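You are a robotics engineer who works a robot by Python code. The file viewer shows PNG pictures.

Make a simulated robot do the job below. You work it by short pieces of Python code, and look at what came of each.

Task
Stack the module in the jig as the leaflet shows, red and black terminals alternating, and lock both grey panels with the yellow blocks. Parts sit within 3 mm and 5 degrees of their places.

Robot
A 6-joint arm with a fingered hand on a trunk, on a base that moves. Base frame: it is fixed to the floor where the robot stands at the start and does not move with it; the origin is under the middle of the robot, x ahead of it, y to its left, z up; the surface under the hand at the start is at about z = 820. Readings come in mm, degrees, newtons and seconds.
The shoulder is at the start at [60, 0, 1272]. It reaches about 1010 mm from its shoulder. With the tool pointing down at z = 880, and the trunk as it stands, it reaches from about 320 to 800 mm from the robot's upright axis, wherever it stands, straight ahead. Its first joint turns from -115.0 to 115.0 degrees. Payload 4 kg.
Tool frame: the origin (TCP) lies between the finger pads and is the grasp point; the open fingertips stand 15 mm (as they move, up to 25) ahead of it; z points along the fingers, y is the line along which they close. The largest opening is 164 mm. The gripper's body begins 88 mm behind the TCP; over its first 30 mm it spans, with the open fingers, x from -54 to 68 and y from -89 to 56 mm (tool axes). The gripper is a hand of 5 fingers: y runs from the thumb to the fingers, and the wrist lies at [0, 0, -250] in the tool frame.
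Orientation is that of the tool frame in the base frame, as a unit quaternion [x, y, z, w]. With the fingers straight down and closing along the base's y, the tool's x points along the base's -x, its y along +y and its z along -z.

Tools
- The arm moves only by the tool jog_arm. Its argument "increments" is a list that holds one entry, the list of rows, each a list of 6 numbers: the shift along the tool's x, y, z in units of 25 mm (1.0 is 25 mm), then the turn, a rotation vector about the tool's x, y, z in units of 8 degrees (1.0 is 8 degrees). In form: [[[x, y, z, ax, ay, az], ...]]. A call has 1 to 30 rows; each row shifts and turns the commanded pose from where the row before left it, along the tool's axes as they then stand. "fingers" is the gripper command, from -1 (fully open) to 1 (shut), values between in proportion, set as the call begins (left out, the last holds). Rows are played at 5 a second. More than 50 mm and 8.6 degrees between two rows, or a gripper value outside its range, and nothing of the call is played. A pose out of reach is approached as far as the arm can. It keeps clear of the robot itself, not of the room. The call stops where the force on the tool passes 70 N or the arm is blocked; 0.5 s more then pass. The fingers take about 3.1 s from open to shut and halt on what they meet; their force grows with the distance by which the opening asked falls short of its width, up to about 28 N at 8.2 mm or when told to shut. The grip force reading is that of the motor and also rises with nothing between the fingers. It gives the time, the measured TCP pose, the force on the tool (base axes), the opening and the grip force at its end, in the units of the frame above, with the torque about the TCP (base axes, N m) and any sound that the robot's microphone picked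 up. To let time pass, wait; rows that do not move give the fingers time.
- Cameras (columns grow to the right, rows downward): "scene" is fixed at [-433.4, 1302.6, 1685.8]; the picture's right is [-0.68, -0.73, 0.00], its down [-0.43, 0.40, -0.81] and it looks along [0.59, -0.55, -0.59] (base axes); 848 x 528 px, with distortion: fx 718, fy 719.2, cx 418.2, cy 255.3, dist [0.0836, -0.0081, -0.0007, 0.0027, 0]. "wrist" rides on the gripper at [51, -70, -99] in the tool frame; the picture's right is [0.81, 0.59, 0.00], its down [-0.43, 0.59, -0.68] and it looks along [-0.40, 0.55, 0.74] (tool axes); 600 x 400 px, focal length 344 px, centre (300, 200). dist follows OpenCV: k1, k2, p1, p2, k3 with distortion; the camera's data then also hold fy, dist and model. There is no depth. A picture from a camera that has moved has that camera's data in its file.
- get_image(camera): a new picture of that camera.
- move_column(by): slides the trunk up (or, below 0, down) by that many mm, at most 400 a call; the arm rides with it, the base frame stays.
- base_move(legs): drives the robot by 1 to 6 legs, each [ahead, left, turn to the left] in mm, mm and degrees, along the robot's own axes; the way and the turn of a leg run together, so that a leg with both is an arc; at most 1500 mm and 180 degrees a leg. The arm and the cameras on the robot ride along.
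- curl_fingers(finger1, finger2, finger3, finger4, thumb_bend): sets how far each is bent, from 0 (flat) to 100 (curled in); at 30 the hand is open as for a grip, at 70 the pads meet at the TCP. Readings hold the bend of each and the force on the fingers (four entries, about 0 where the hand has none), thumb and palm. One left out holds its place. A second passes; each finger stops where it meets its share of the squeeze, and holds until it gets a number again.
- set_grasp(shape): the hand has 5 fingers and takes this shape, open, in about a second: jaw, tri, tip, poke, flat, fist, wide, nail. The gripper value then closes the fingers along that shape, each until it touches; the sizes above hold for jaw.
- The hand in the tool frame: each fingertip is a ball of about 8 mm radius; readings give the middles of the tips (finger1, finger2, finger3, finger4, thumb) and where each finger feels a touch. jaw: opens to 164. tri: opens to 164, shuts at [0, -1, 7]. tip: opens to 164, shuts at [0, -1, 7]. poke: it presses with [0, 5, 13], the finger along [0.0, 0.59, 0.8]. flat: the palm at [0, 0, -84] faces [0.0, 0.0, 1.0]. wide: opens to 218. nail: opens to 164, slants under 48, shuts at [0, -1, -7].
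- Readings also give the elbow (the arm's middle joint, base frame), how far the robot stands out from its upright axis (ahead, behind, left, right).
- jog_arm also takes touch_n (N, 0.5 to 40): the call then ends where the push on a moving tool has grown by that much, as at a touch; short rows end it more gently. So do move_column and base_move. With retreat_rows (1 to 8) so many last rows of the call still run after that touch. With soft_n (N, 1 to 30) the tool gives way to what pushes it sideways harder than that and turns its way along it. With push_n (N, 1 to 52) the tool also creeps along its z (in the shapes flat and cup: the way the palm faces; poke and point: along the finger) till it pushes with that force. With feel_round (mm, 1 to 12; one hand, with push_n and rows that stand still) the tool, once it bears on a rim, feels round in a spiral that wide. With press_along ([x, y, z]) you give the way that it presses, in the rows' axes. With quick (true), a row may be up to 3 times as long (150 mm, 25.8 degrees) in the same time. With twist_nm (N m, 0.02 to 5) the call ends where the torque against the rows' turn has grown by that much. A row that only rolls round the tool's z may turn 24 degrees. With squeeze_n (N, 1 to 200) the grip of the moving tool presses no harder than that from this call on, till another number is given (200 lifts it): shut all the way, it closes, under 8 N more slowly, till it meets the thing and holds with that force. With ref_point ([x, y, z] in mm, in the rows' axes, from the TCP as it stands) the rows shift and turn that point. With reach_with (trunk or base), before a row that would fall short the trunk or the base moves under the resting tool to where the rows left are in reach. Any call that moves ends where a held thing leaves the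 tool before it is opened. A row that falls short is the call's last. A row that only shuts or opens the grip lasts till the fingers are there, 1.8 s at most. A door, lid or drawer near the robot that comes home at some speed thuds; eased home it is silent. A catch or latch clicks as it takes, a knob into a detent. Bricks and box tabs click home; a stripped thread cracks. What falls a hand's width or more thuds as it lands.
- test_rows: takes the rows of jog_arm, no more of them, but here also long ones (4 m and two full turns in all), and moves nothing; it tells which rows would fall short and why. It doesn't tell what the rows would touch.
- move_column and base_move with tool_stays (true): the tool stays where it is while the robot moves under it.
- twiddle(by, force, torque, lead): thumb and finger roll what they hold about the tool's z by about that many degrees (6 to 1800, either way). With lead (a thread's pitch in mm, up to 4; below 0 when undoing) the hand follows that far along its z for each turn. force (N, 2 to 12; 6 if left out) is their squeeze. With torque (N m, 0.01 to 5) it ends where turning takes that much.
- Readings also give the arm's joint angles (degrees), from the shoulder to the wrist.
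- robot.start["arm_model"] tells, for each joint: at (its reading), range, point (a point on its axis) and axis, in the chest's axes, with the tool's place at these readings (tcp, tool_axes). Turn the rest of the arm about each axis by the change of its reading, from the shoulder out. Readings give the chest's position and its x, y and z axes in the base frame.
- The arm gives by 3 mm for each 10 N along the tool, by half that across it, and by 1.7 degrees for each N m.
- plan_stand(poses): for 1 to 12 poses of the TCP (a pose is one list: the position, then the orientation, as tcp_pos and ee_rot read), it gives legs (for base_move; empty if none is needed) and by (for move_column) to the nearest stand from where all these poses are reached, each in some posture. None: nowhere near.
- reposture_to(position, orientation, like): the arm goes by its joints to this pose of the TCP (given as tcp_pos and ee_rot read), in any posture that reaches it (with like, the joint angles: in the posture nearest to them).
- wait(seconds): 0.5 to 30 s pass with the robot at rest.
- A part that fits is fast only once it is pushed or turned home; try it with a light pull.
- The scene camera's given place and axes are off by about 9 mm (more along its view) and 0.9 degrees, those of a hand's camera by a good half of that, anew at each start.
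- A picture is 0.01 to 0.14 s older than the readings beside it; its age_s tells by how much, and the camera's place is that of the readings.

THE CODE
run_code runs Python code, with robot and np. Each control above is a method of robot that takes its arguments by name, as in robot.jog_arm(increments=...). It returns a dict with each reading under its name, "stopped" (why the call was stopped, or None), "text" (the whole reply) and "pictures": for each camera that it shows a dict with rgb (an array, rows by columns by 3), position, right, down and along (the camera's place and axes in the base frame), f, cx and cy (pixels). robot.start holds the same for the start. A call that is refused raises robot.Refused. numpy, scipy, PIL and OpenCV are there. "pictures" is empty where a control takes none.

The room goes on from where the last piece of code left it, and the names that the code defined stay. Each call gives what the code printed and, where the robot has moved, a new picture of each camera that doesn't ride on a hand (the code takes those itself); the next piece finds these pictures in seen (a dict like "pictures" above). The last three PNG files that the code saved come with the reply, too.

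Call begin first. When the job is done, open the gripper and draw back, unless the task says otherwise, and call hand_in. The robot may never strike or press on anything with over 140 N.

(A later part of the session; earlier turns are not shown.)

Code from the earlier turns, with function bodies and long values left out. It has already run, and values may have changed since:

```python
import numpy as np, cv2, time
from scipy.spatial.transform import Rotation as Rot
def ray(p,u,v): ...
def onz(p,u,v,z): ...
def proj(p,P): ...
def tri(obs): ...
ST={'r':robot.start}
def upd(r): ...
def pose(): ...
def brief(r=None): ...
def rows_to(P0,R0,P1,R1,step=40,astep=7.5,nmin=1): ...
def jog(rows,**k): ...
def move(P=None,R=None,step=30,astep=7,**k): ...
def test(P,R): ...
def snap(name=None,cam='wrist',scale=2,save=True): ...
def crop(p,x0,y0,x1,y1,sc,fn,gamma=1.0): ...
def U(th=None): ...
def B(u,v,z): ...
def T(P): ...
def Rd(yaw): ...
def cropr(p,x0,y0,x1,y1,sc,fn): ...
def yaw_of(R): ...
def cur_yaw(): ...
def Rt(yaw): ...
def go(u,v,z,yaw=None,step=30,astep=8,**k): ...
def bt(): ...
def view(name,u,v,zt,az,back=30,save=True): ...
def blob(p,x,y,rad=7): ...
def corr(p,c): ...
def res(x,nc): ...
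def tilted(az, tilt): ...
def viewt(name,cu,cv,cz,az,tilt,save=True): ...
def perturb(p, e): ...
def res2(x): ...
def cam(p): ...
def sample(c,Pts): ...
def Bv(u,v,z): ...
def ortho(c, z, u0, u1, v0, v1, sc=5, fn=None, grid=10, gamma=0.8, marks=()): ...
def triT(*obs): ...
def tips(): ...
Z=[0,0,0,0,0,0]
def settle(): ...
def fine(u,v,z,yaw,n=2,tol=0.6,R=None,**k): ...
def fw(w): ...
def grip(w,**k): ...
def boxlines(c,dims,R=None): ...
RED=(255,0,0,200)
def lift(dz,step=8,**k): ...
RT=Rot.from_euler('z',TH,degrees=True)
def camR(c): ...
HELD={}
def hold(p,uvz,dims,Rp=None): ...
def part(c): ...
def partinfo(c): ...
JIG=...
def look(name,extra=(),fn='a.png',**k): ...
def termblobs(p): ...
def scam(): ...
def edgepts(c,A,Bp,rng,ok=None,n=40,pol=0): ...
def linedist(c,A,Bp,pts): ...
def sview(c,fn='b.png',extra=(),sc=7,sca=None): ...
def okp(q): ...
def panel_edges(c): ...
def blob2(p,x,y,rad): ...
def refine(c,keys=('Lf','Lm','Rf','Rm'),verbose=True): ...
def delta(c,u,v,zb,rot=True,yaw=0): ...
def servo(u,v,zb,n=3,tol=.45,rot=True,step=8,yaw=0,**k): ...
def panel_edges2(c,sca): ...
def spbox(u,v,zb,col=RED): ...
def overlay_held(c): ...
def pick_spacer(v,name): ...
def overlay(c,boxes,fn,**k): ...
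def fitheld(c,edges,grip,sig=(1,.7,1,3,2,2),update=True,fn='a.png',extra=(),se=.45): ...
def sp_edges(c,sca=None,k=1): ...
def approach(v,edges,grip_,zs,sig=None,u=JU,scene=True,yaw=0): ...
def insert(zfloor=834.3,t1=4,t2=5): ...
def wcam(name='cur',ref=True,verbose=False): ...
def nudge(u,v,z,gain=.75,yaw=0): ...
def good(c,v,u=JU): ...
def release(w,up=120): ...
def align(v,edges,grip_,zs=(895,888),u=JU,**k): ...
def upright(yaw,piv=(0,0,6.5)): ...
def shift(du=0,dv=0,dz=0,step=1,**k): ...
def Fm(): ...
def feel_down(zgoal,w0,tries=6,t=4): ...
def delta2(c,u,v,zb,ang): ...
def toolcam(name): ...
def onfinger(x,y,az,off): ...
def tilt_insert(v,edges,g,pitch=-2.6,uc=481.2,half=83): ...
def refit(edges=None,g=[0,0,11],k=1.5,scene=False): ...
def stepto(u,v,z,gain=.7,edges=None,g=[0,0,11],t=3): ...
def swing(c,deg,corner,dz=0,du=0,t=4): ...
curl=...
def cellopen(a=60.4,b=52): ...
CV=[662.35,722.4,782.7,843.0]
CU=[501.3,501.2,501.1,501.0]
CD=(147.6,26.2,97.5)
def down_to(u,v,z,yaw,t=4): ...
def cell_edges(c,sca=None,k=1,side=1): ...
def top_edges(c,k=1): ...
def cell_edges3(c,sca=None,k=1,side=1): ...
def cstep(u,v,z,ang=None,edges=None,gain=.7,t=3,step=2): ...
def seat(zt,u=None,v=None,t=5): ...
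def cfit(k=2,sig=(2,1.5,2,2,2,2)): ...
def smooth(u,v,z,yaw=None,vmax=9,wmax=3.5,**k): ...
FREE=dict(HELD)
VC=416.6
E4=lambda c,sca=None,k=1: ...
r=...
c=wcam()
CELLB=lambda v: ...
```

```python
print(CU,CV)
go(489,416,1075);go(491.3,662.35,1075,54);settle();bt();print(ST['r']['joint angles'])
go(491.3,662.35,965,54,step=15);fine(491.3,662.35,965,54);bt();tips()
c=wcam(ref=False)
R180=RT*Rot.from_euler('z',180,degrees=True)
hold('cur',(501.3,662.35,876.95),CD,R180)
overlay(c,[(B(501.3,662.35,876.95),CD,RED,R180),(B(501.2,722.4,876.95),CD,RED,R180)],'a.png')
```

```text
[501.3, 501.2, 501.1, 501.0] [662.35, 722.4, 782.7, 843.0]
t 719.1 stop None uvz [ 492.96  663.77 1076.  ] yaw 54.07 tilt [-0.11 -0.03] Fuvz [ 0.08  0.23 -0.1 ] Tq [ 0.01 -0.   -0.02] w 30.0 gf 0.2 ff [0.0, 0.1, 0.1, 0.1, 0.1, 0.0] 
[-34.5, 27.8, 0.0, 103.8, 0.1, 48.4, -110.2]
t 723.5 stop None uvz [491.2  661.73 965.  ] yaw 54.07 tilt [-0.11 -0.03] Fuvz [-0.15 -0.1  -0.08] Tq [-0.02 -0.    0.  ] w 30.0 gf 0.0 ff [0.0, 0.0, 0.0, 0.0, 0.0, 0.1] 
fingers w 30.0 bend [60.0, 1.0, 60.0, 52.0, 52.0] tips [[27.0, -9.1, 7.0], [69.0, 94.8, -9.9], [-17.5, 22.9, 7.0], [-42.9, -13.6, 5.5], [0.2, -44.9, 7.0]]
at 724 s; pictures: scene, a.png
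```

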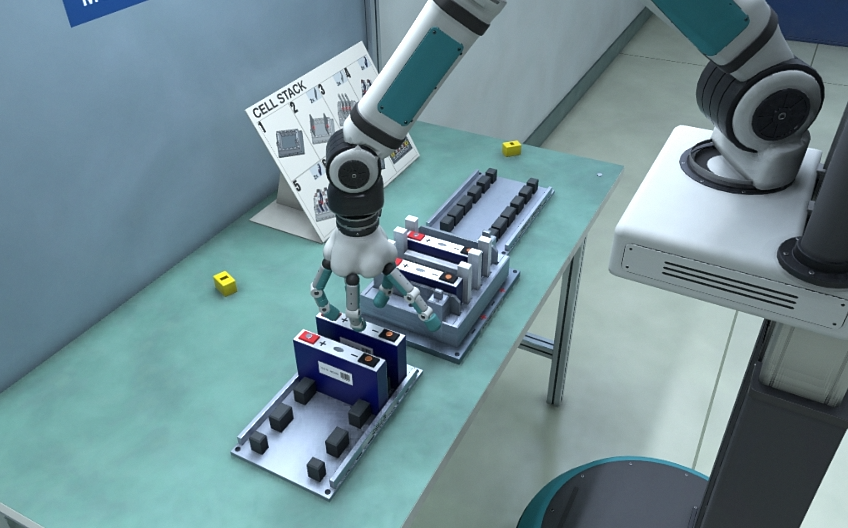

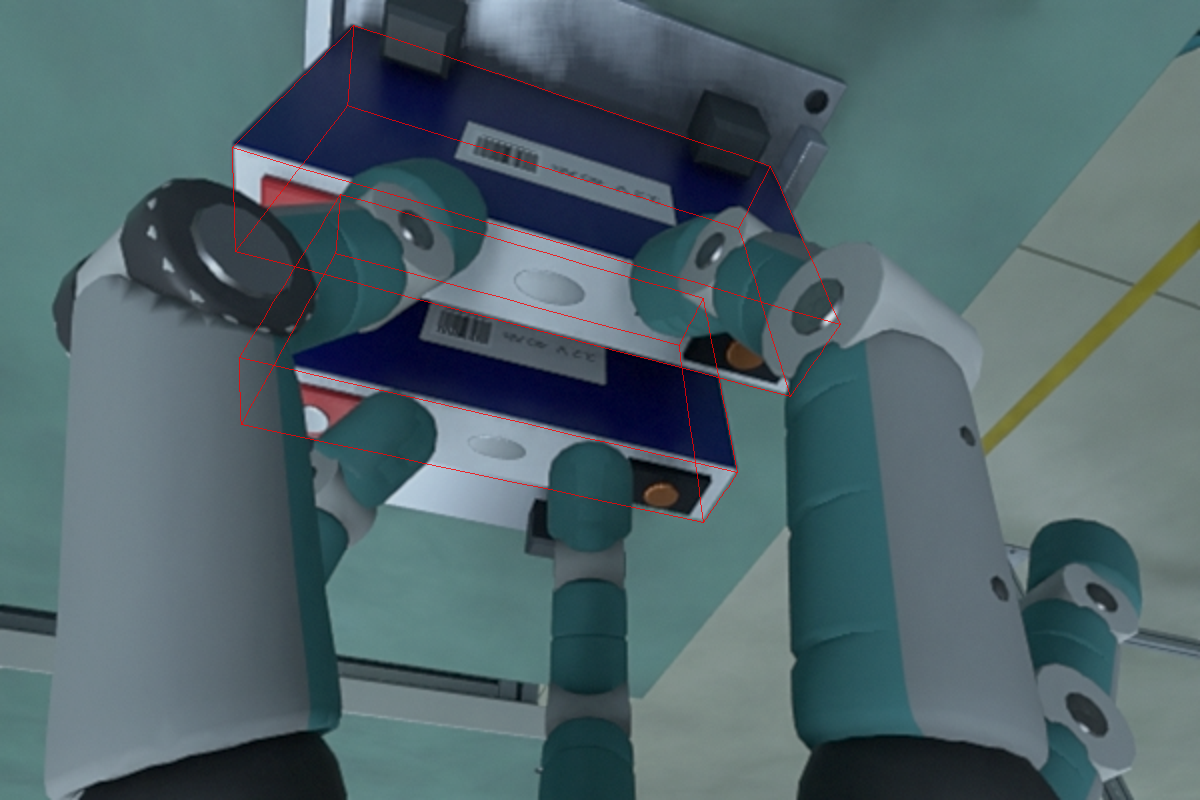

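```python
ok=down_to(491.3,662.35,924.3,54);print(ok)
if ok:
    c=wcam(ref=False);hold('cur',(501.3,662.35,876.95),CD,R180);FREE.update(HELD);cfit()
    curl(finger1=63,finger3=63,thumb_bend=56,finger4=56);bt();tips()
    curl(finger1=71,finger3=71,thumb_bend=60,finger4=68);settle();bt();tips()
    cfit()
```

```text
t 728.9 stop None uvz [491.07 661.67 924.3 ] yaw 53.43 tilt [0.29 0.21] Fuvz [-0.02  0.05  0.02] Tq [ 0.01 -0.    0.03] w 30.0 gf 0.0 ff [0.0, 0.0, 0.0, 0.0, 0.0, 0.0] 
True
fit [ 0.29  1.24  0.29 -0.57 -0.27  0.48] n [25, 31, 14, 7, 21] res [ 0.44  0.26 -0.5   0.22 -0.24]
part bottom [500.59 662.   828.5 ] [0.57 0.27 0.48]
t 729.8 stop None uvz [491.07 661.67 924.3 ] yaw 53.43 tilt [0.29 0.21] Fuvz [ 0.06 -0.03  0.08] Tq [ 0.02 -0.02 -0.03] w 22.0 gf 0.4 ff [0.2, 0.0, 0.1, 0.0, 0.0, 0.0] 
fingers w 22.0 bend [63.0, 1.0, 63.0, 56.0, 56.0] tips [[21.8, -7.5, 7.2], [69.0, 94.8, -9.9], [-13.2, 17.9, 7.5], [-35.3, -9.7, 6.2], [0.3, -36.3, 7.0]]
t 731.6 stop None uvz [493.02 663.64 926.2 ] yaw 53.43 tilt [0.38 0.72] Fuvz [1.27 0.1  4.28] Tq [0.21 0.   0.  ] w 10.7 gf 13.7 ff [4.1, 0.1, 6.5, 7.7, 10.0, 0.0] 
fingers w 10.7 bend [64.0, 1.0, 60.0, 55.0, 60.0] tips [[16.0, -5.2, 10.3], [69.0, 94.8, -9.9], [-14.6, 18.0, 13.2], [-34.2, -6.7, 13.2], [0.2, -24.9, 4.4]]
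fit [ 2.11 -3.08 -0.99  3.01  0.48 -0.56] n [28, 35, 29, 6, 21] res [ 0.2   0.09 -0.08  0.93 -0.29]
part bottom [500.87 662.35 829.9 ] [-1.91 -0.32 -0.08]
at 732 s; pictures: scene, a.png
```

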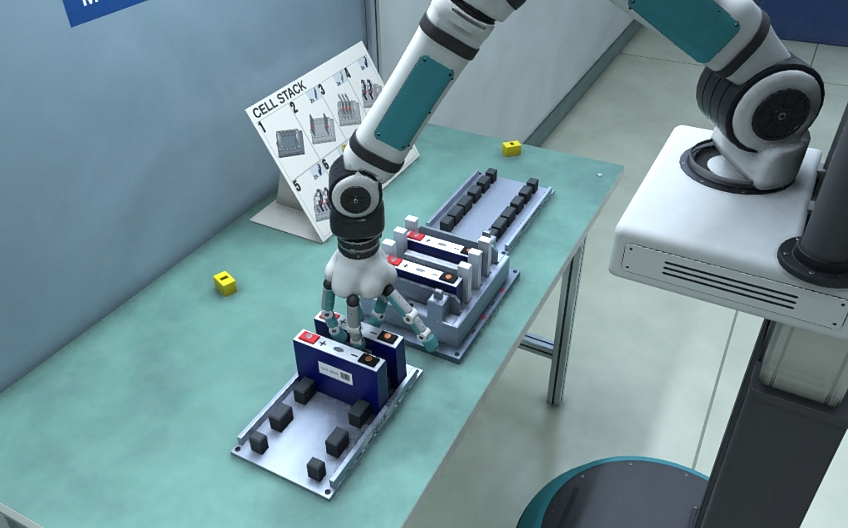

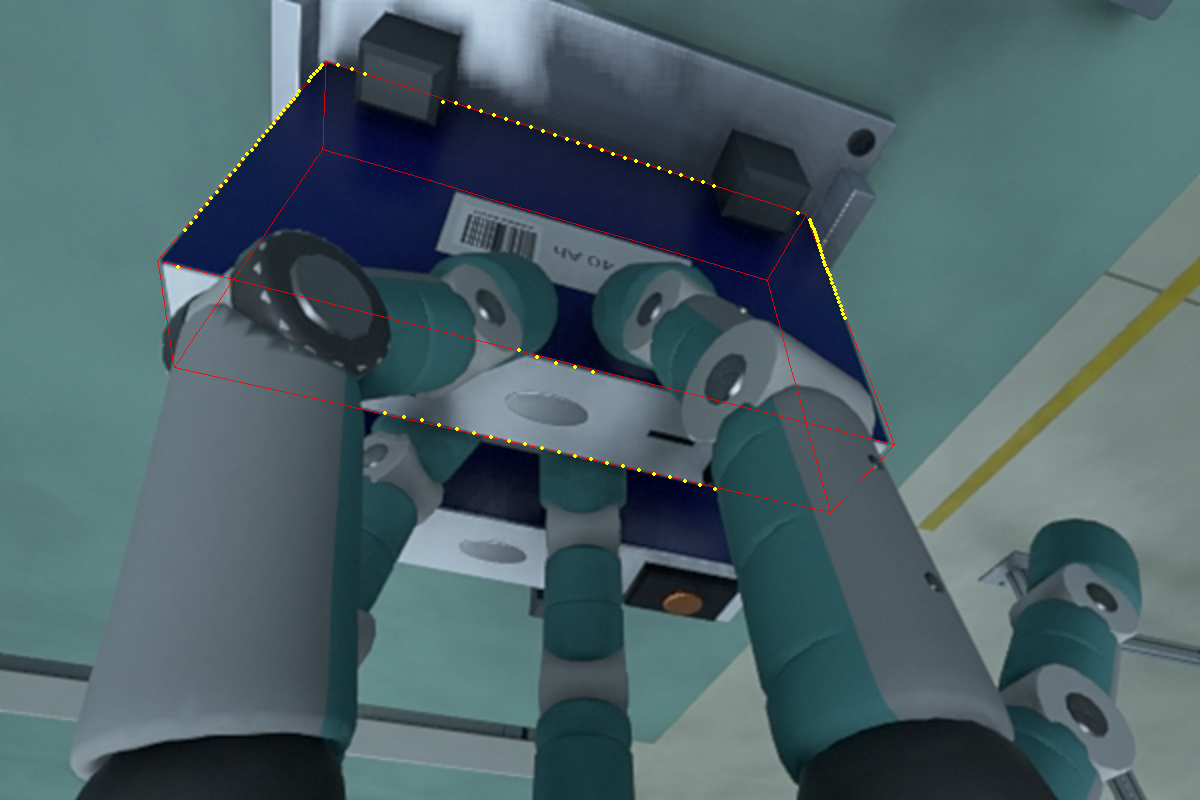

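```python
lift(8,step=1.5);print(Fm());bt();tips();cfit()
robot.wait(seconds=1.5);settle();bt();tips();cfit()
```

```text
[-0.27  1.35 -7.94]
t 733.5 stop None uvz [492.67 663.55 929.9 ] yaw 53.59 tilt [0.04 0.25] Fuvz [-0.27  1.35 -7.94] Tq [0.09 0.13 0.07] w 10.3 gf 12.7 ff [2.6, 0.0, 5.7, 7.8, 9.3, 0.1] 
fingers w 10.3 bend [64.0, 1.0, 60.0, 55.0, 60.0] tips [[16.0, -5.2, 10.3], [69.0, 94.8, -9.9], [-16.1, 17.7, 13.5], [-33.9, -6.6, 12.5], [0.1, -24.1, 2.6]]
fit [-0.31 -0.39 -1.47  0.52  0.39  0.  ] n [26, 35, 30, 6, 20] res [ 0.29  0.11 -0.2   0.94 -0.3 ]
part bottom [500.66 661.06 832.22] [-2.79 -0.46 -0.09]
t 735.5 stop None uvz [492.8  663.61 929.9 ] yaw 53.59 tilt [0.04 0.25] Fuvz [-0.23  1.06 -7.73] Tq [0.1  0.06 0.07] w 10.3 gf 12.5 ff [2.6, 0.1, 5.6, 7.8, 9.3, 0.1] 
fingers w 10.3 bend [64.0, 1.0, 60.0, 55.0, 60.0] tips [[15.4, -5.0, 11.1], [69.0, 94.8, -9.9], [-16.1, 17.7, 13.5], [-33.9, -6.6, 12.5], [0.1, -24.1, 2.6]]
fit [-0.06 -0.06 -0.02  0.09 -0.11  0.02] n [25, 35, 30, 6, 21] res [ 0.27  0.18 -0.2   0.91 -0.28]
part bottom [500.71 661.07 832.26] [-2.87 -0.36 -0.07]
at 736 s; pictures: scene, a.png
```

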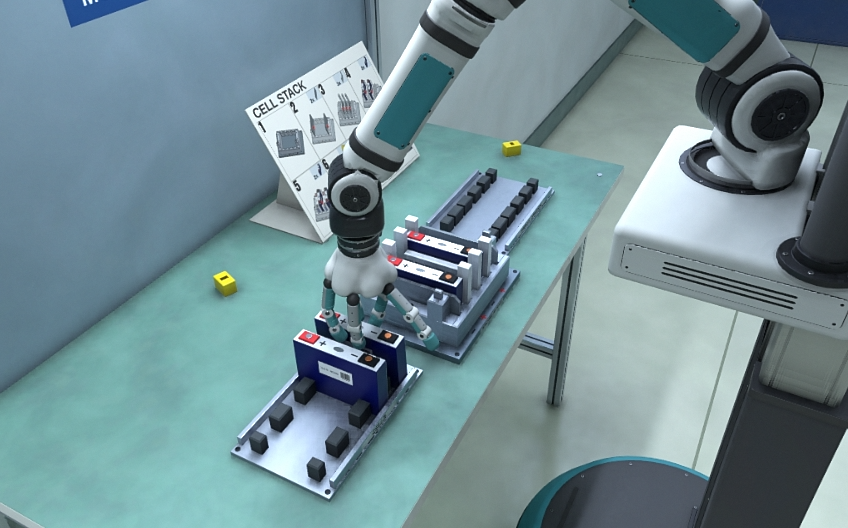

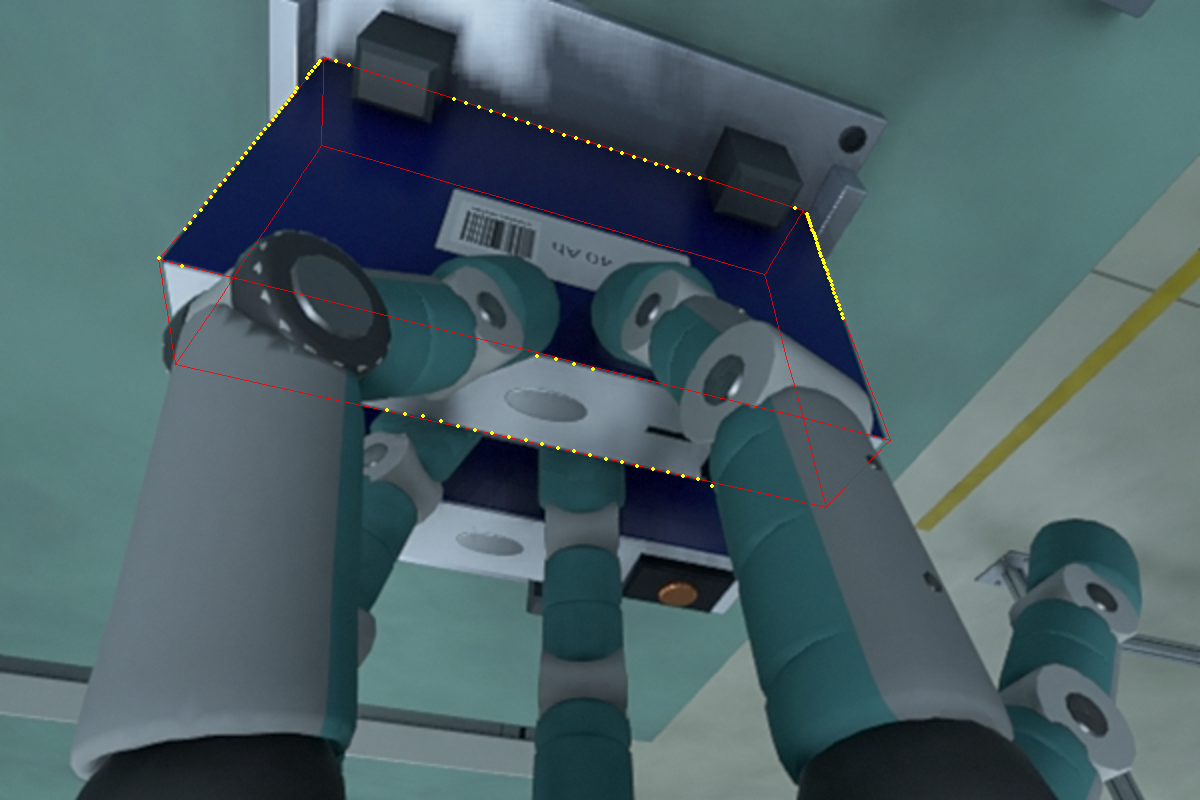

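```python
r=shift(0,-0.5,-7,step=1,touch_n=6);print(r['stopped']);F=Fm();bt()
if F[2]<-3:
    r=shift(0,0,-2,step=.7,touch_n=6);print(r['stopped']);F=Fm();bt()
```

```text
stopped in row 8: the force on the tool changed by as much as was asked; the commanded pose now lies on the row's line, as far along as the tool got
t 738.5 stop None uvz [492.28 662.42 928.2 ] yaw 53.59 tilt [0.38 0.72] Fuvz [0.74 0.59 0.85] Tq [0.14 0.01 0.03] w 9.8 gf 14.4 ff [3.5, 0.0, 6.2, 8.5, 10.7, 0.0]
at 738 s; pictures: scene
```

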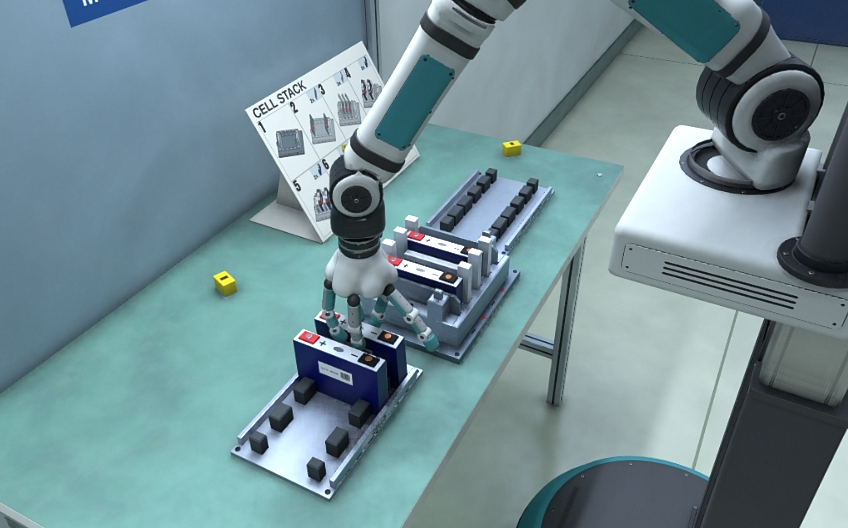

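```python
cellopen();cellopen();settle();bt();tips()
c=wcam(ref=False);hold('cur',(501.0,662.35,876.95),CD,R180);cfit()
lift(10,step=3);settle()
Pn=T(pose()[0]);go(491,664.3,932,54,step=3);settle();bt()
for i in range(2):
    Pn=T(pose()[0]);shift((491-Pn[0])*.7,(664.3-Pn[1])*.7,(927 if i==0 else 923.5)-Pn[2],step=1.5,touch_n=4);settle();bt()
c=wcam(ref=False);hold('cur',(501.0,662.35,876.95),CD,R180);cfit()
```

```text
t 741.1 stop None uvz [492.22 662.23 928.  ] yaw 53.59 tilt [0.41 0.61] Fuvz [ 0.09  0.51 -0.42] Tq [-0.02  0.01  0.  ] w 30.3 gf 0.0 ff [0.0, 0.0, 0.0, 0.0, 0.1, 0.1] 
fingers w 30.3 bend [60.0, 1.0, 60.0, 52.0, 52.0] tips [[27.1, -8.5, 6.6], [69.0, 94.8, -9.9], [-16.0, 23.0, 6.9], [-42.7, -13.8, 6.8], [-0.1, -45.2, 7.1]]
fit [ 0.17  2.75  0.44 -0.53 -0.17  0.27] n [25, 33, 23, 7, 21] res [ 0.51  0.29 -0.48  0.21 -0.35]
part bottom [500.56 660.42 828.65] [0.53 0.17 0.27]
t 744.1 stop None uvz [490.67 665.41 931.9 ] yaw 54.17 tilt [-0.14  0.07] Fuvz [-0.    0.14 -0.05] Tq [-0.01 -0.03  0.  ] w 30.3 gf 0.1 ff [0.1, 0.0, 0.0, 0.1, 0.1, 0.0] 
t 745.7 stop None uvz [490.91 664.58 927.7 ] yaw 54.17 tilt [-0.25  0.04] Fuvz [-0.11  0.13  0.17] Tq [-0.01  0.01 -0.03] w 30.3 gf 0.1 ff [0.0, 0.0, 0.1, 0.1, 0.1, 0.0] 
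t 747.6 stop None uvz [491.77 664.61 925.4 ] yaw 54.01 tilt [-0.25  0.4 ] Fuvz [-0.27 -1.62  2.37] Tq [0.12 0.04 0.06] w 30.3 gf 1.4 ff [0.0, 0.1, 2.6, 0.1, 0.0, 0.0] 
fit [ 0.44  2.39 -0.12 -0.42 -0.2   0.5 ] n [25, 36, 21, 7, 21] res [ 0.51  0.28 -0.53  0.07 -0.26]
part bottom [500.24 660.61 828.08] [0.42 0.2  0.5 ]
at 748 s; pictures: scene, a.png
```

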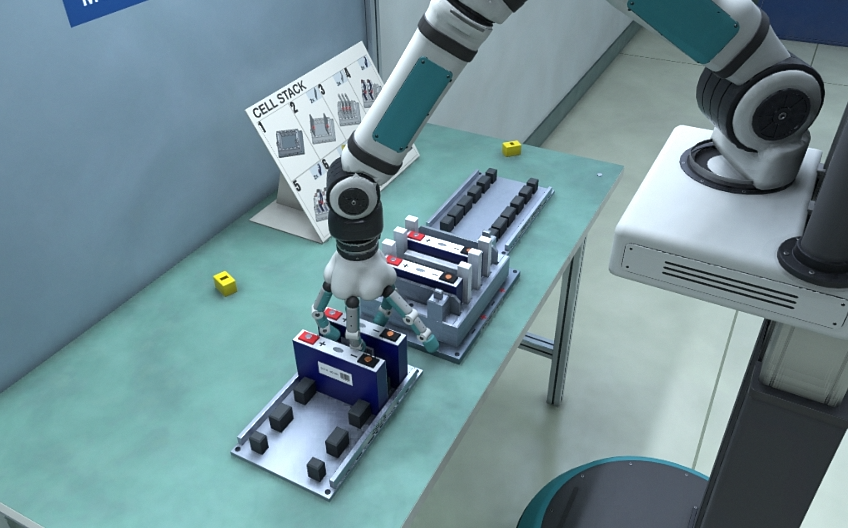

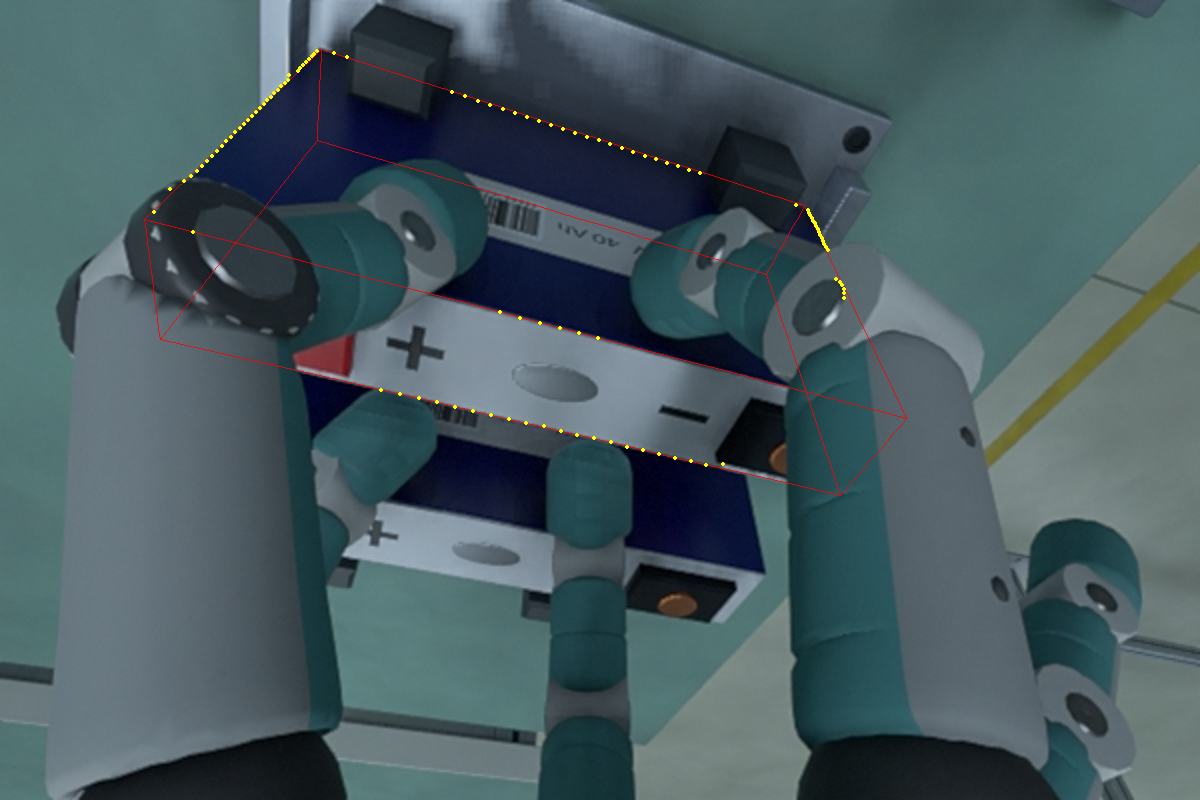

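```python
shift(-0.5,-1.7,0.5,step=.7);settle();bt()
curl(finger1=62,finger3=63,thumb_bend=54.5,finger4=56);bt();tips()
Pn=T(pose()[0]);shift((490.7-Pn[0])*.7,(662.8-Pn[1])*.7,923-Pn[2],step=1,touch_n=4);settle();bt()
c=wcam(ref=False);hold('cur',(500.5,660.6,876.95),CD,R180);cfit()
curl(finger1=71,finger3=71,thumb_bend=60,finger4=68);settle();bt();tips()
cfit()
```

```text
t 749.2 stop None uvz [491.06 663.16 926.1 ] yaw 54.17 tilt [-0.14  0.07] Fuvz [-0.02 -0.33  0.14] Tq [ 0.07 -0.    0.04] w 30.3 gf 0.0 ff [0.0, 0.0, 0.0, 0.0, 0.0, 0.0] 
t 750.0 stop None uvz [491.06 663.16 926.1 ] yaw 54.17 tilt [-0.14  0.07] Fuvz [0.15 0.11 0.04] Tq [0.01 0.01 0.02] w 26.2 gf 0.1 ff [0.1, 0.0, 0.0, 0.0, 0.1, 0.0] 
fingers w 26.2 bend [62.0, 1.0, 63.0, 56.0, 54.0] tips [[22.9, -8.0, 6.3], [69.0, 94.8, -9.9], [-13.4, 18.5, 6.6], [-34.1, -11.2, 6.9], [0.3, -41.0, 6.9]]
t 751.5 stop None uvz [490.89 662.05 922.2 ] yaw 54.17 tilt [-0.14  0.07] Fuvz [ 0.23 -0.13  0.25] Tq [ 0.    0.01 -0.01] w 26.2 gf 0.1 ff [0.0, 0.1, 0.0, 0.0, 0.1, 0.0] 
fit [ 0.54  0.81  0.97 -0.74 -0.01  0.19] n [25, 38, 14, 5, 21] res [ 0.45  0.18 -0.26  0.42 -0.33]
part bottom [499.94 660.93 829.18] [0.74 0.01 0.19]
t 753.4 stop None uvz [491.46 662.49 925.  ] yaw 54.01 tilt [-0.07 -0.14] Fuvz [0.21 0.15 6.54] Tq [-0.02 -0.03  0.14] w 23.1 gf 7.8 ff [8.1, 0.0, 2.8, 5.0, 0.0, 0.0] 
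fingers w 23.1 bend [61.0, 1.0, 62.0, 57.0, 58.0] tips [[19.5, -9.3, 12.4], [69.0, 94.8, -9.9], [-11.0, 15.4, 12.0], [-28.4, -10.0, 12.8], [-0.1, -42.1, 10.8]]
fit [ 1.14  0.21 -2.61 -0.14 -0.02 -0.22] n [25, 39, 31, 8, 20] res [ 0.32  0.16 -0.22  0.47 -0.41]
part bottom [499.77 660.82 829.51] [ 0.76 -0.04 -0.01]
at 753 s; pictures: scene, a.png
```

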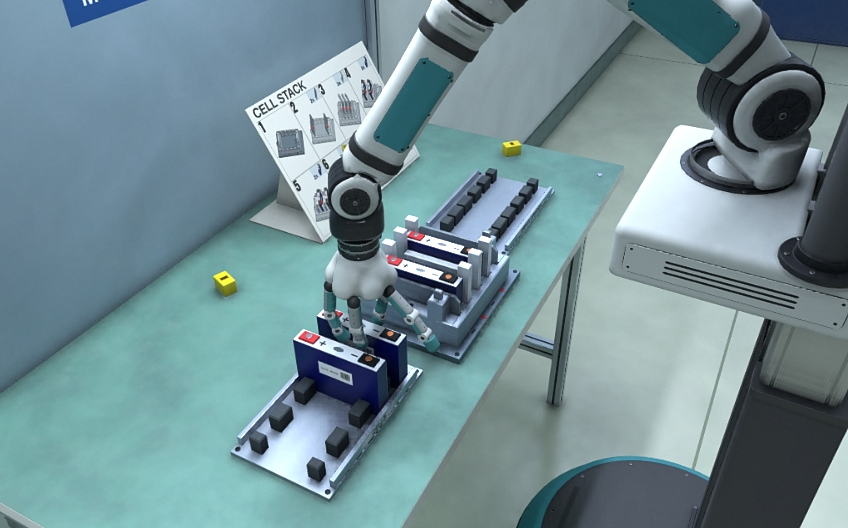

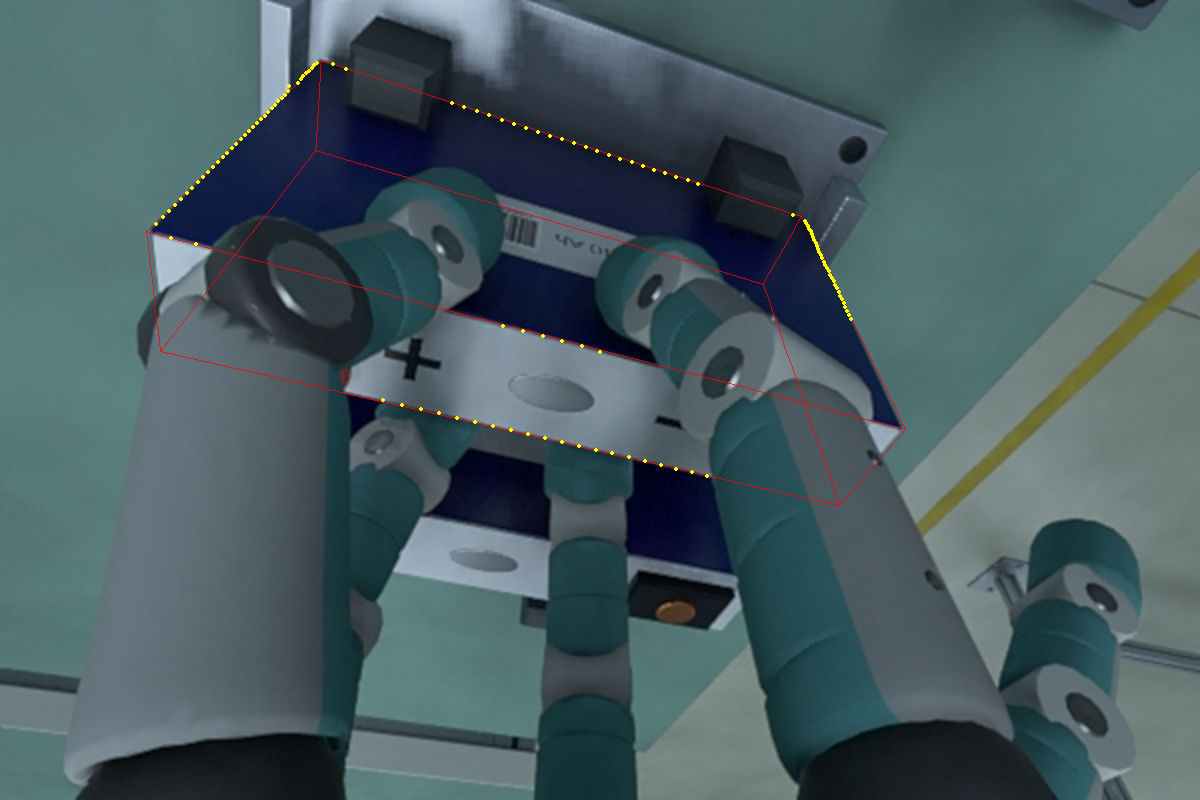

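```python
curl(finger1=71,finger3=71,thumb_bend=60,finger4=68);settle();bt();tips()
cfit()
```

```text
t 754.8 stop None uvz [492.19 663.08 923.8 ] yaw 54.01 tilt [-0.18  0.18] Fuvz [4.56 1.25 2.17] Tq [ 0.13  0.08 -0.05] w 12.2 gf 16.7 ff [4.1, 0.1, 8.6, 8.3, 12.3, 0.0] 
fingers w 12.2 bend [64.0, 1.0, 60.0, 57.0, 60.0] tips [[17.1, -4.6, 10.1], [69.0, 94.8, -9.9], [-13.8, 19.2, 13.2], [-29.9, -4.7, 12.2], [0.0, -26.3, 5.4]]
fit [-2.06 -0.01 -0.06 -0.56 -2.31  1.11] n [26, 13, 31, 2, 7] res [ 0.11  0.25 -0.15 -1.6 ]
part bottom [498.96 662.1  827.47] [1.43 2.25 0.86]
at 755 s; pictures: scene, a.png
```

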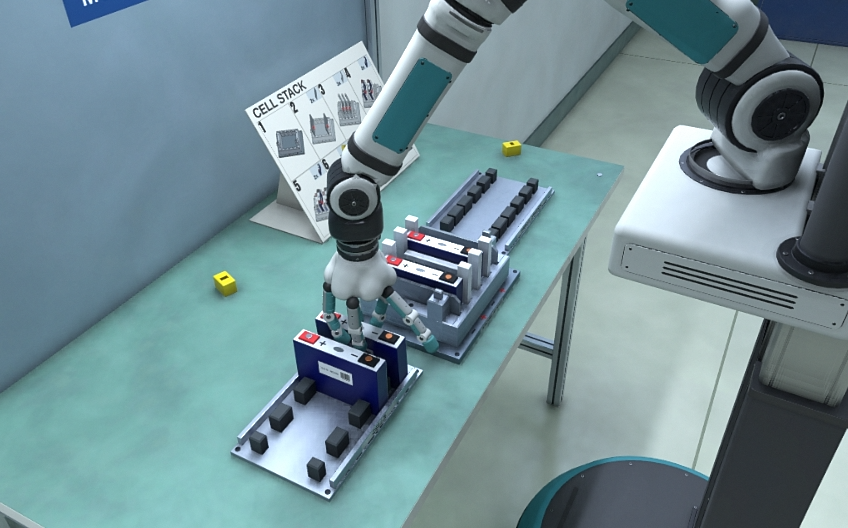

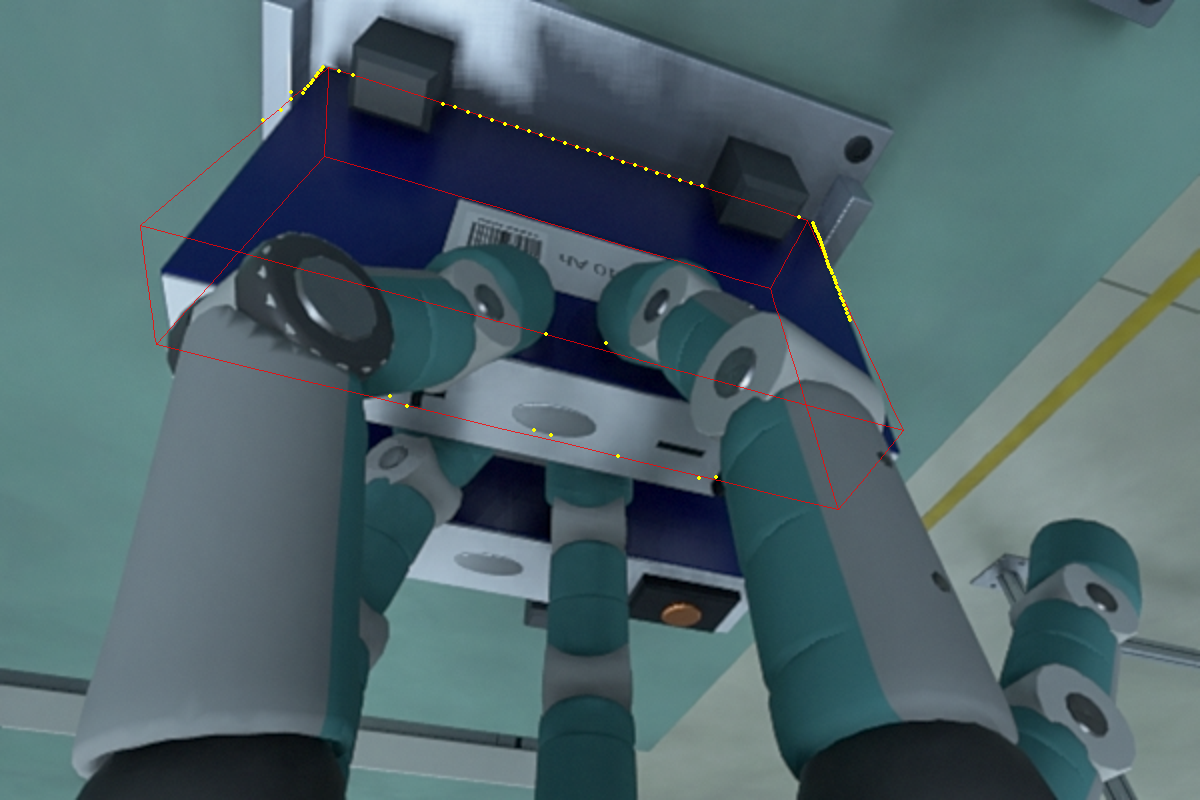

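```python
c=wcam(ref=False);hold('cur',(501.0,664.3,877.3),CD,RT*Rot.from_euler('x',-3,degrees=True)*Rot.from_euler('z',180,degrees=True));cfit(k=3);cfit(k=1.5)
shift(0.5,1,8,step=1.5);print(Fm());bt();tips();cfit()
shift(0,1.5,8,step=1.5);print(Fm());bt();tips();cfit()
```

```text
fit [ 2.37  1.42  0.37 -0.33 -0.14  0.37] n [26, 34, 27, 7, 21] res [ 0.49  0.23 -0.19  0.36 -0.32]
part bottom [498.42 660.86 829.03] [-2.67  0.15  0.37]
fit [ 0.23  0.17  0.16 -0.09  0.15 -0.13] n [26, 34, 27, 7, 22] res [ 0.4   0.19 -0.2   0.58 -0.37]
part bottom [498.42 660.85 829.19] [-2.57 -0.01  0.24]
[ 0.2   0.68 -7.31]
t 757.0 stop None uvz [491.81 662.9  927.4 ] yaw 54.01 tilt [-0.18 -0.18] Fuvz [ 0.2   0.68 -7.31] Tq [0.01 0.03 0.02] w 15.8 gf 11.0 ff [4.8, 0.0, 5.4, 6.4, 6.7, 0.1] 
fingers w 15.8 bend [63.0, 1.0, 60.0, 58.0, 60.0] tips [[18.2, -5.2, 9.8], [69.0, 94.8, -9.9], [-13.8, 19.2, 13.6], [-28.2, -4.1, 12.2], [-0.3, -29.2, 7.8]]
fit [ 0.86  0.76 -0.33 -0.8   1.56 -1.13] n [27, 34, 27, 0, 9] res [-0.01 -0.   -0.03 -0.16]
part bottom [499.88 661.08 834.38] [-2.   -1.52 -0.64]
[-0.2  -0.51 -7.66]
t 759.2 stop None uvz [491.32 663.91 936.5 ] yaw 54.01 tilt [-0.15 -0.29] Fuvz [-0.2  -0.51 -7.66] Tq [-0.03  0.07  0.01] w 12.4 gf 13.5 ff [2.8, 0.1, 6.1, 7.7, 10.2, 0.1] 
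fingers w 12.4 bend [64.0, 1.0, 59.0, 58.0, 61.0] tips [[16.3, -3.6, 10.0], [69.0, 94.8, -9.9], [-13.6, 20.2, 14.7], [-28.4, -1.9, 13.8], [0.2, -24.9, 5.7]]
fit [ 1.63 -1.34 -2.81  1.37  2.86  0.45] n [32, 34, 31, 6, 21] res [ 0.35  0.14 -0.2   0.59 -0.26]
part bottom [502.65 661.12 840.35] [-3.52 -4.41 -0.14]
at 759 s; pictures: scene, a.png
```

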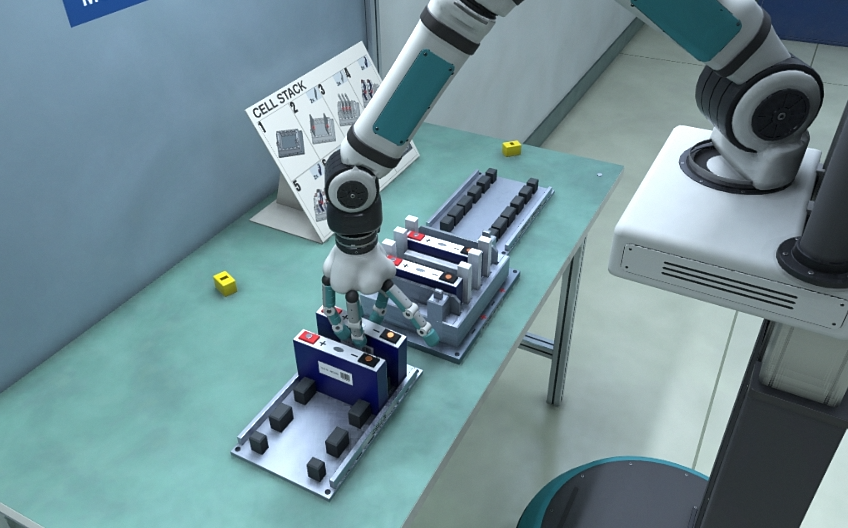

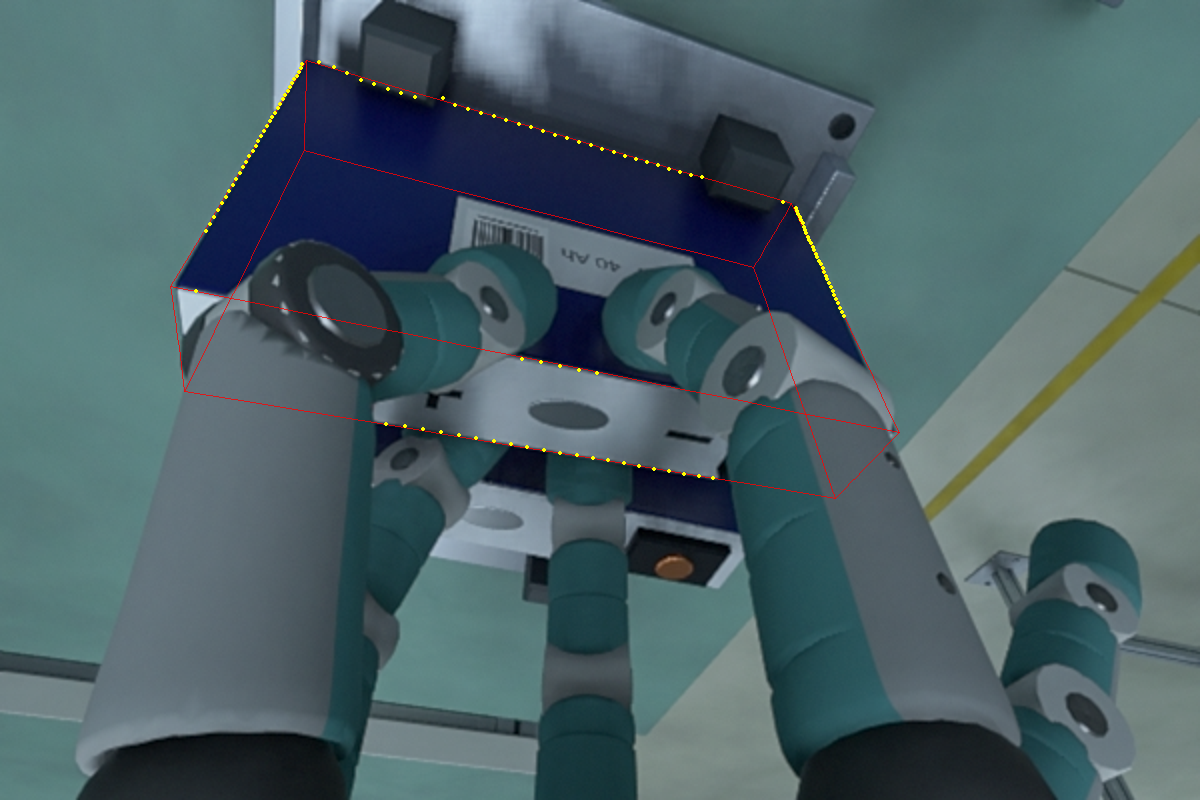

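```python
r=shift(0,-1,-9,step=1,touch_n=7);print(r['stopped']);F=Fm();bt()
for i in range(3):
    if F[2]>-1.5: break
    r=shift(0,0,-4,step=.8,touch_n=7);print(r['stopped']);F=Fm();bt()
cfit(k=3)
```

```text
None
t 762.1 stop None uvz [491.81 662.58 929.5 ] yaw 54.01 tilt [-0.29 -0.21] Fuvz [ 1.63 -0.01 -4.74] Tq [0.02 0.1  0.02] w 11.9 gf 13.8 ff [3.8, 0.0, 6.4, 7.4, 9.6, 0.0] 
None
t 763.8 stop None uvz [493.9 662.5 925.9] yaw 53.91 tilt [-0.33 -0.1 ] Fuvz [ 3.17 -0.02 -1.97] Tq [ 0.06  0.12 -0.02] w 11.2 gf 14.4 ff [4.2, 0.1, 6.9, 7.2, 9.6, 0.0] 
stopped in row 5: the force on the tool changed by as much as was asked; the commanded pose now lies on the row's line, as far along as the tool got
t 765.9 stop None uvz [493.93 662.91 925.7 ] yaw 54.01 tilt [-0.33 -0.1 ] Fuvz [ 3.13  0.59 -3.62] Tq [0.03 0.11 0.02] w 10.9 gf 14.8 ff [4.3, 0.1, 7.2, 7.6, 9.6, 0.0] 
None
t 767.6 stop None uvz [494.44 662.84 925.4 ] yaw 53.91 tilt [-0.22 -0.07] Fuvz [ 3.98 -0.    1.8 ] Tq [0.08 0.04 0.01] w 10.8 gf 14.5 ff [4.6, 0.1, 7.1, 7.3, 10.0, 0.1] 
fit [-1.21  0.2   0.81 -0.42 -4.17  0.33] n [26, 34, 28, 8, 21] res [ 0.32  0.16 -0.2   0.7  -0.33]
part bottom [499.49 661.15 829.94] [-2.92 -0.29  0.03]
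at 768 s; pictures: scene, a.png
```

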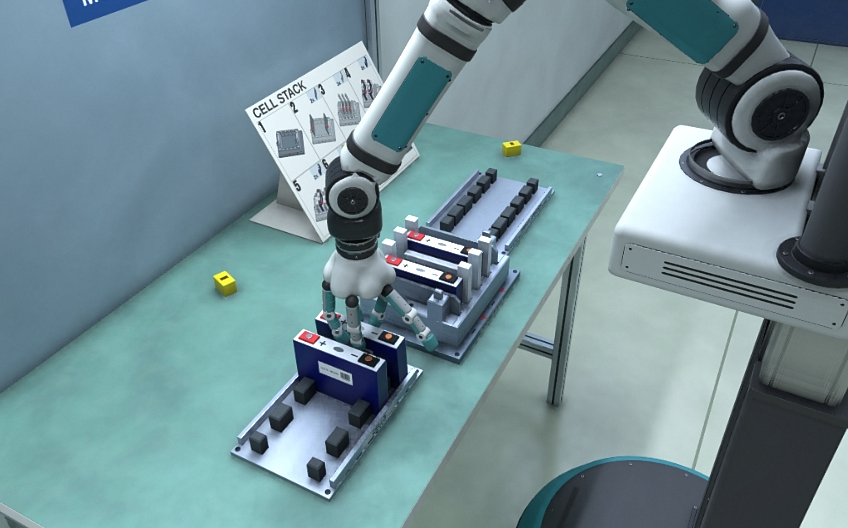

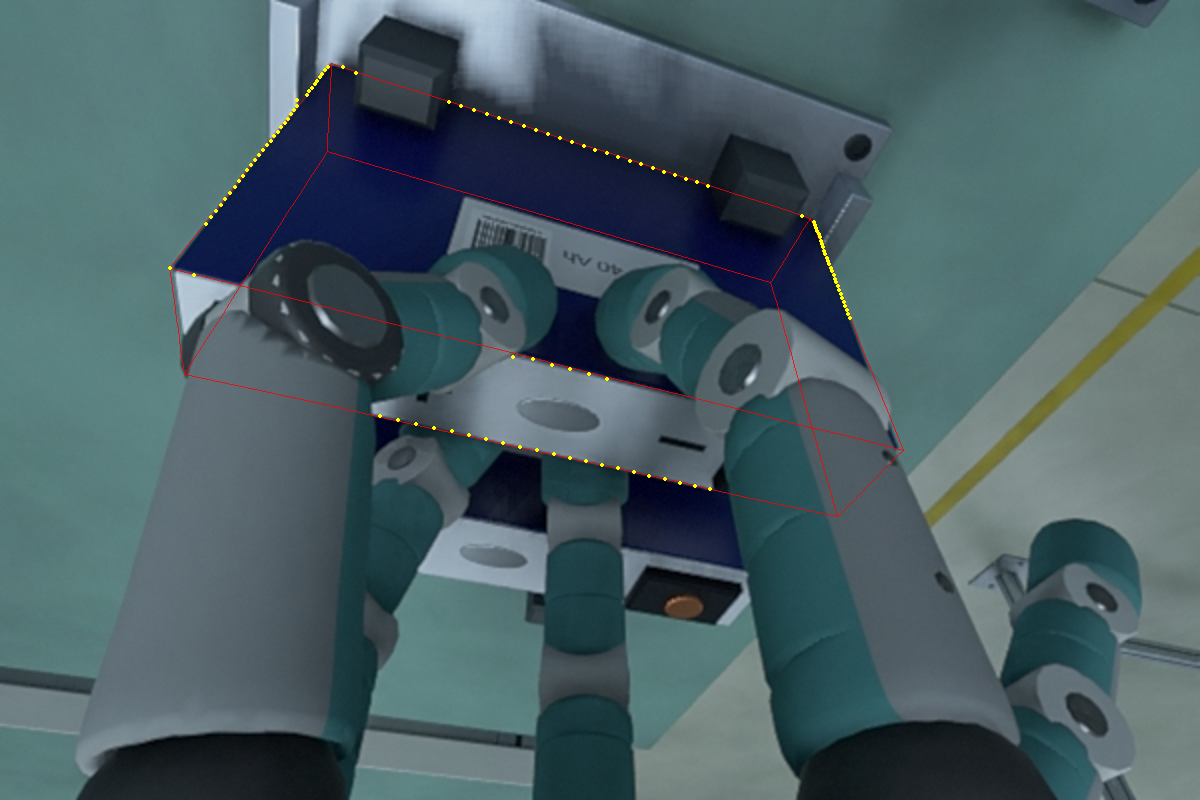

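```python
cellopen();cellopen();settle();bt();tips()
c=wcam(ref=False);hold('cur',(499.5,661,876.95),CD,R180);cfit()
cb=partinfo(c)[0]
def Rtl(yaw,a): # lean about u
    return Rot.from_rotvec(B(1,0,0)*np.radians(a))*Rt(yaw)
def goR(u,v,z,R,step=2,astep=1,gain=1,**k):
    P,Rc=pose();Pt=B(u,v,z);e=T(Pt-P);e[:2]*=gain
    r=jog(rows_to(P,Rc,P+B(*e),R,step=step,astep=astep)+[Z],**k);settle();return r
def tipsw():
    P,R=pose();t=np.array([T(P+R.apply(x)) for x in ST['r']['fingertips']]);print(t[[0,2,3,4]].round(1).tolist());return t
lift(12,step=3);settle()
Rg=Rtl(54,5)
goR(cb[0]-11,cb[1]-3,938,Rg);bt()
curl(finger1=63,finger3=61,thumb_bend=56,finger4=53);curl(finger1=63,finger3=61,thumb_bend=56,finger4=53);tips();tipsw()
for z in (930,924.5):
    r=goR(cb[0]-11,cb[1]-3,z,Rg,step=1.5,gain=.7,touch_n=4);bt()
tipsw()
c=wcam(ref=False);hold('cur',(cb[0],cb[1],876.95),CD,R180);cfit()
```

```text
t 770.9 stop None uvz [491.98 664.   923.1 ] yaw 54.01 tilt [-0.15 -0.29] Fuvz [ 0.01 -0.7   0.43] Tq [ 0.02 -0.03  0.03] w 29.8 gf 0.1 ff [0.0, 0.0, 0.0, 0.1, 0.0, 0.0] 
fingers w 29.8 bend [60.0, 1.0, 64.0, 52.0, 52.0] tips [[27.7, -8.6, 6.2], [69.0, 94.8, -9.9], [-11.5, 18.9, 4.7], [-42.0, -13.9, 6.3], [0.6, -43.5, 7.4]]
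fit [ 0.07  1.55  1.55 -0.84 -0.23  0.28] n [25, 32, 18, 7, 20] res [ 0.31  0.29 -0.25  0.76 -0.24]
part bottom [499.07 660.75 829.76] [0.84 0.23 0.28]
t 774.5 stop None uvz [487.66 658.51 936.5 ] yaw 54.09 tilt [-0.13  5.  ] Fuvz [ 0.26 -0.13  0.  ] Tq [-0.   -0.01  0.  ] w 29.8 gf 0.2 ff [0.1, 0.0, 0.0, 0.1, 0.1, 0.0] 
fingers w 21.4 bend [63.0, 1.0, 61.0, 53.0, 56.0] tips [[20.7, -6.8, 6.0], [69.0, 94.8, -9.9], [-14.8, 21.9, 7.4], [-40.6, -14.0, 7.6], [0.2, -35.5, 7.2]]
[[481.0, 638.4, 928.7], [478.6, 683.9, 931.3], [522.8, 683.7, 931.0], [516.2, 638.2, 927.4]]
t 778.2 stop None uvz [489.64 657.19 930.6 ] yaw 54.09 tilt [-0.13  5.  ] Fuvz [-0.45 -0.04  0.48] Tq [-0.02  0.03  0.01] w 21.4 gf 0.1 ff [0.0, 0.0, 0.1, 0.1, 0.0, 0.0] 
t 780.1 stop None uvz [487.08 658.07 925.2 ] yaw 54.09 tilt [-0.13  5.  ] Fuvz [-0.3  -0.11  0.02] Tq [-0.01  0.01  0.06] w 21.4 gf 0.1 ff [0.0, 0.0, 0.1, 0.0, 0.0, 0.0] 
[[480.4, 637.9, 917.4], [478.1, 683.5, 920.0], [522.3, 683.3, 919.7], [515.7, 637.7, 916.1]]
fit [-0.14  0.96  0.78 -0.62 -0.05  0.33] n [31, 37, 18, 6, 21] res [ 0.72  0.21 -0.27  0.34 -0.18]
part bottom [499.13 660.75 828.99] [0.62 0.05 0.33]
at 780 s; pictures: scene, a.png
```

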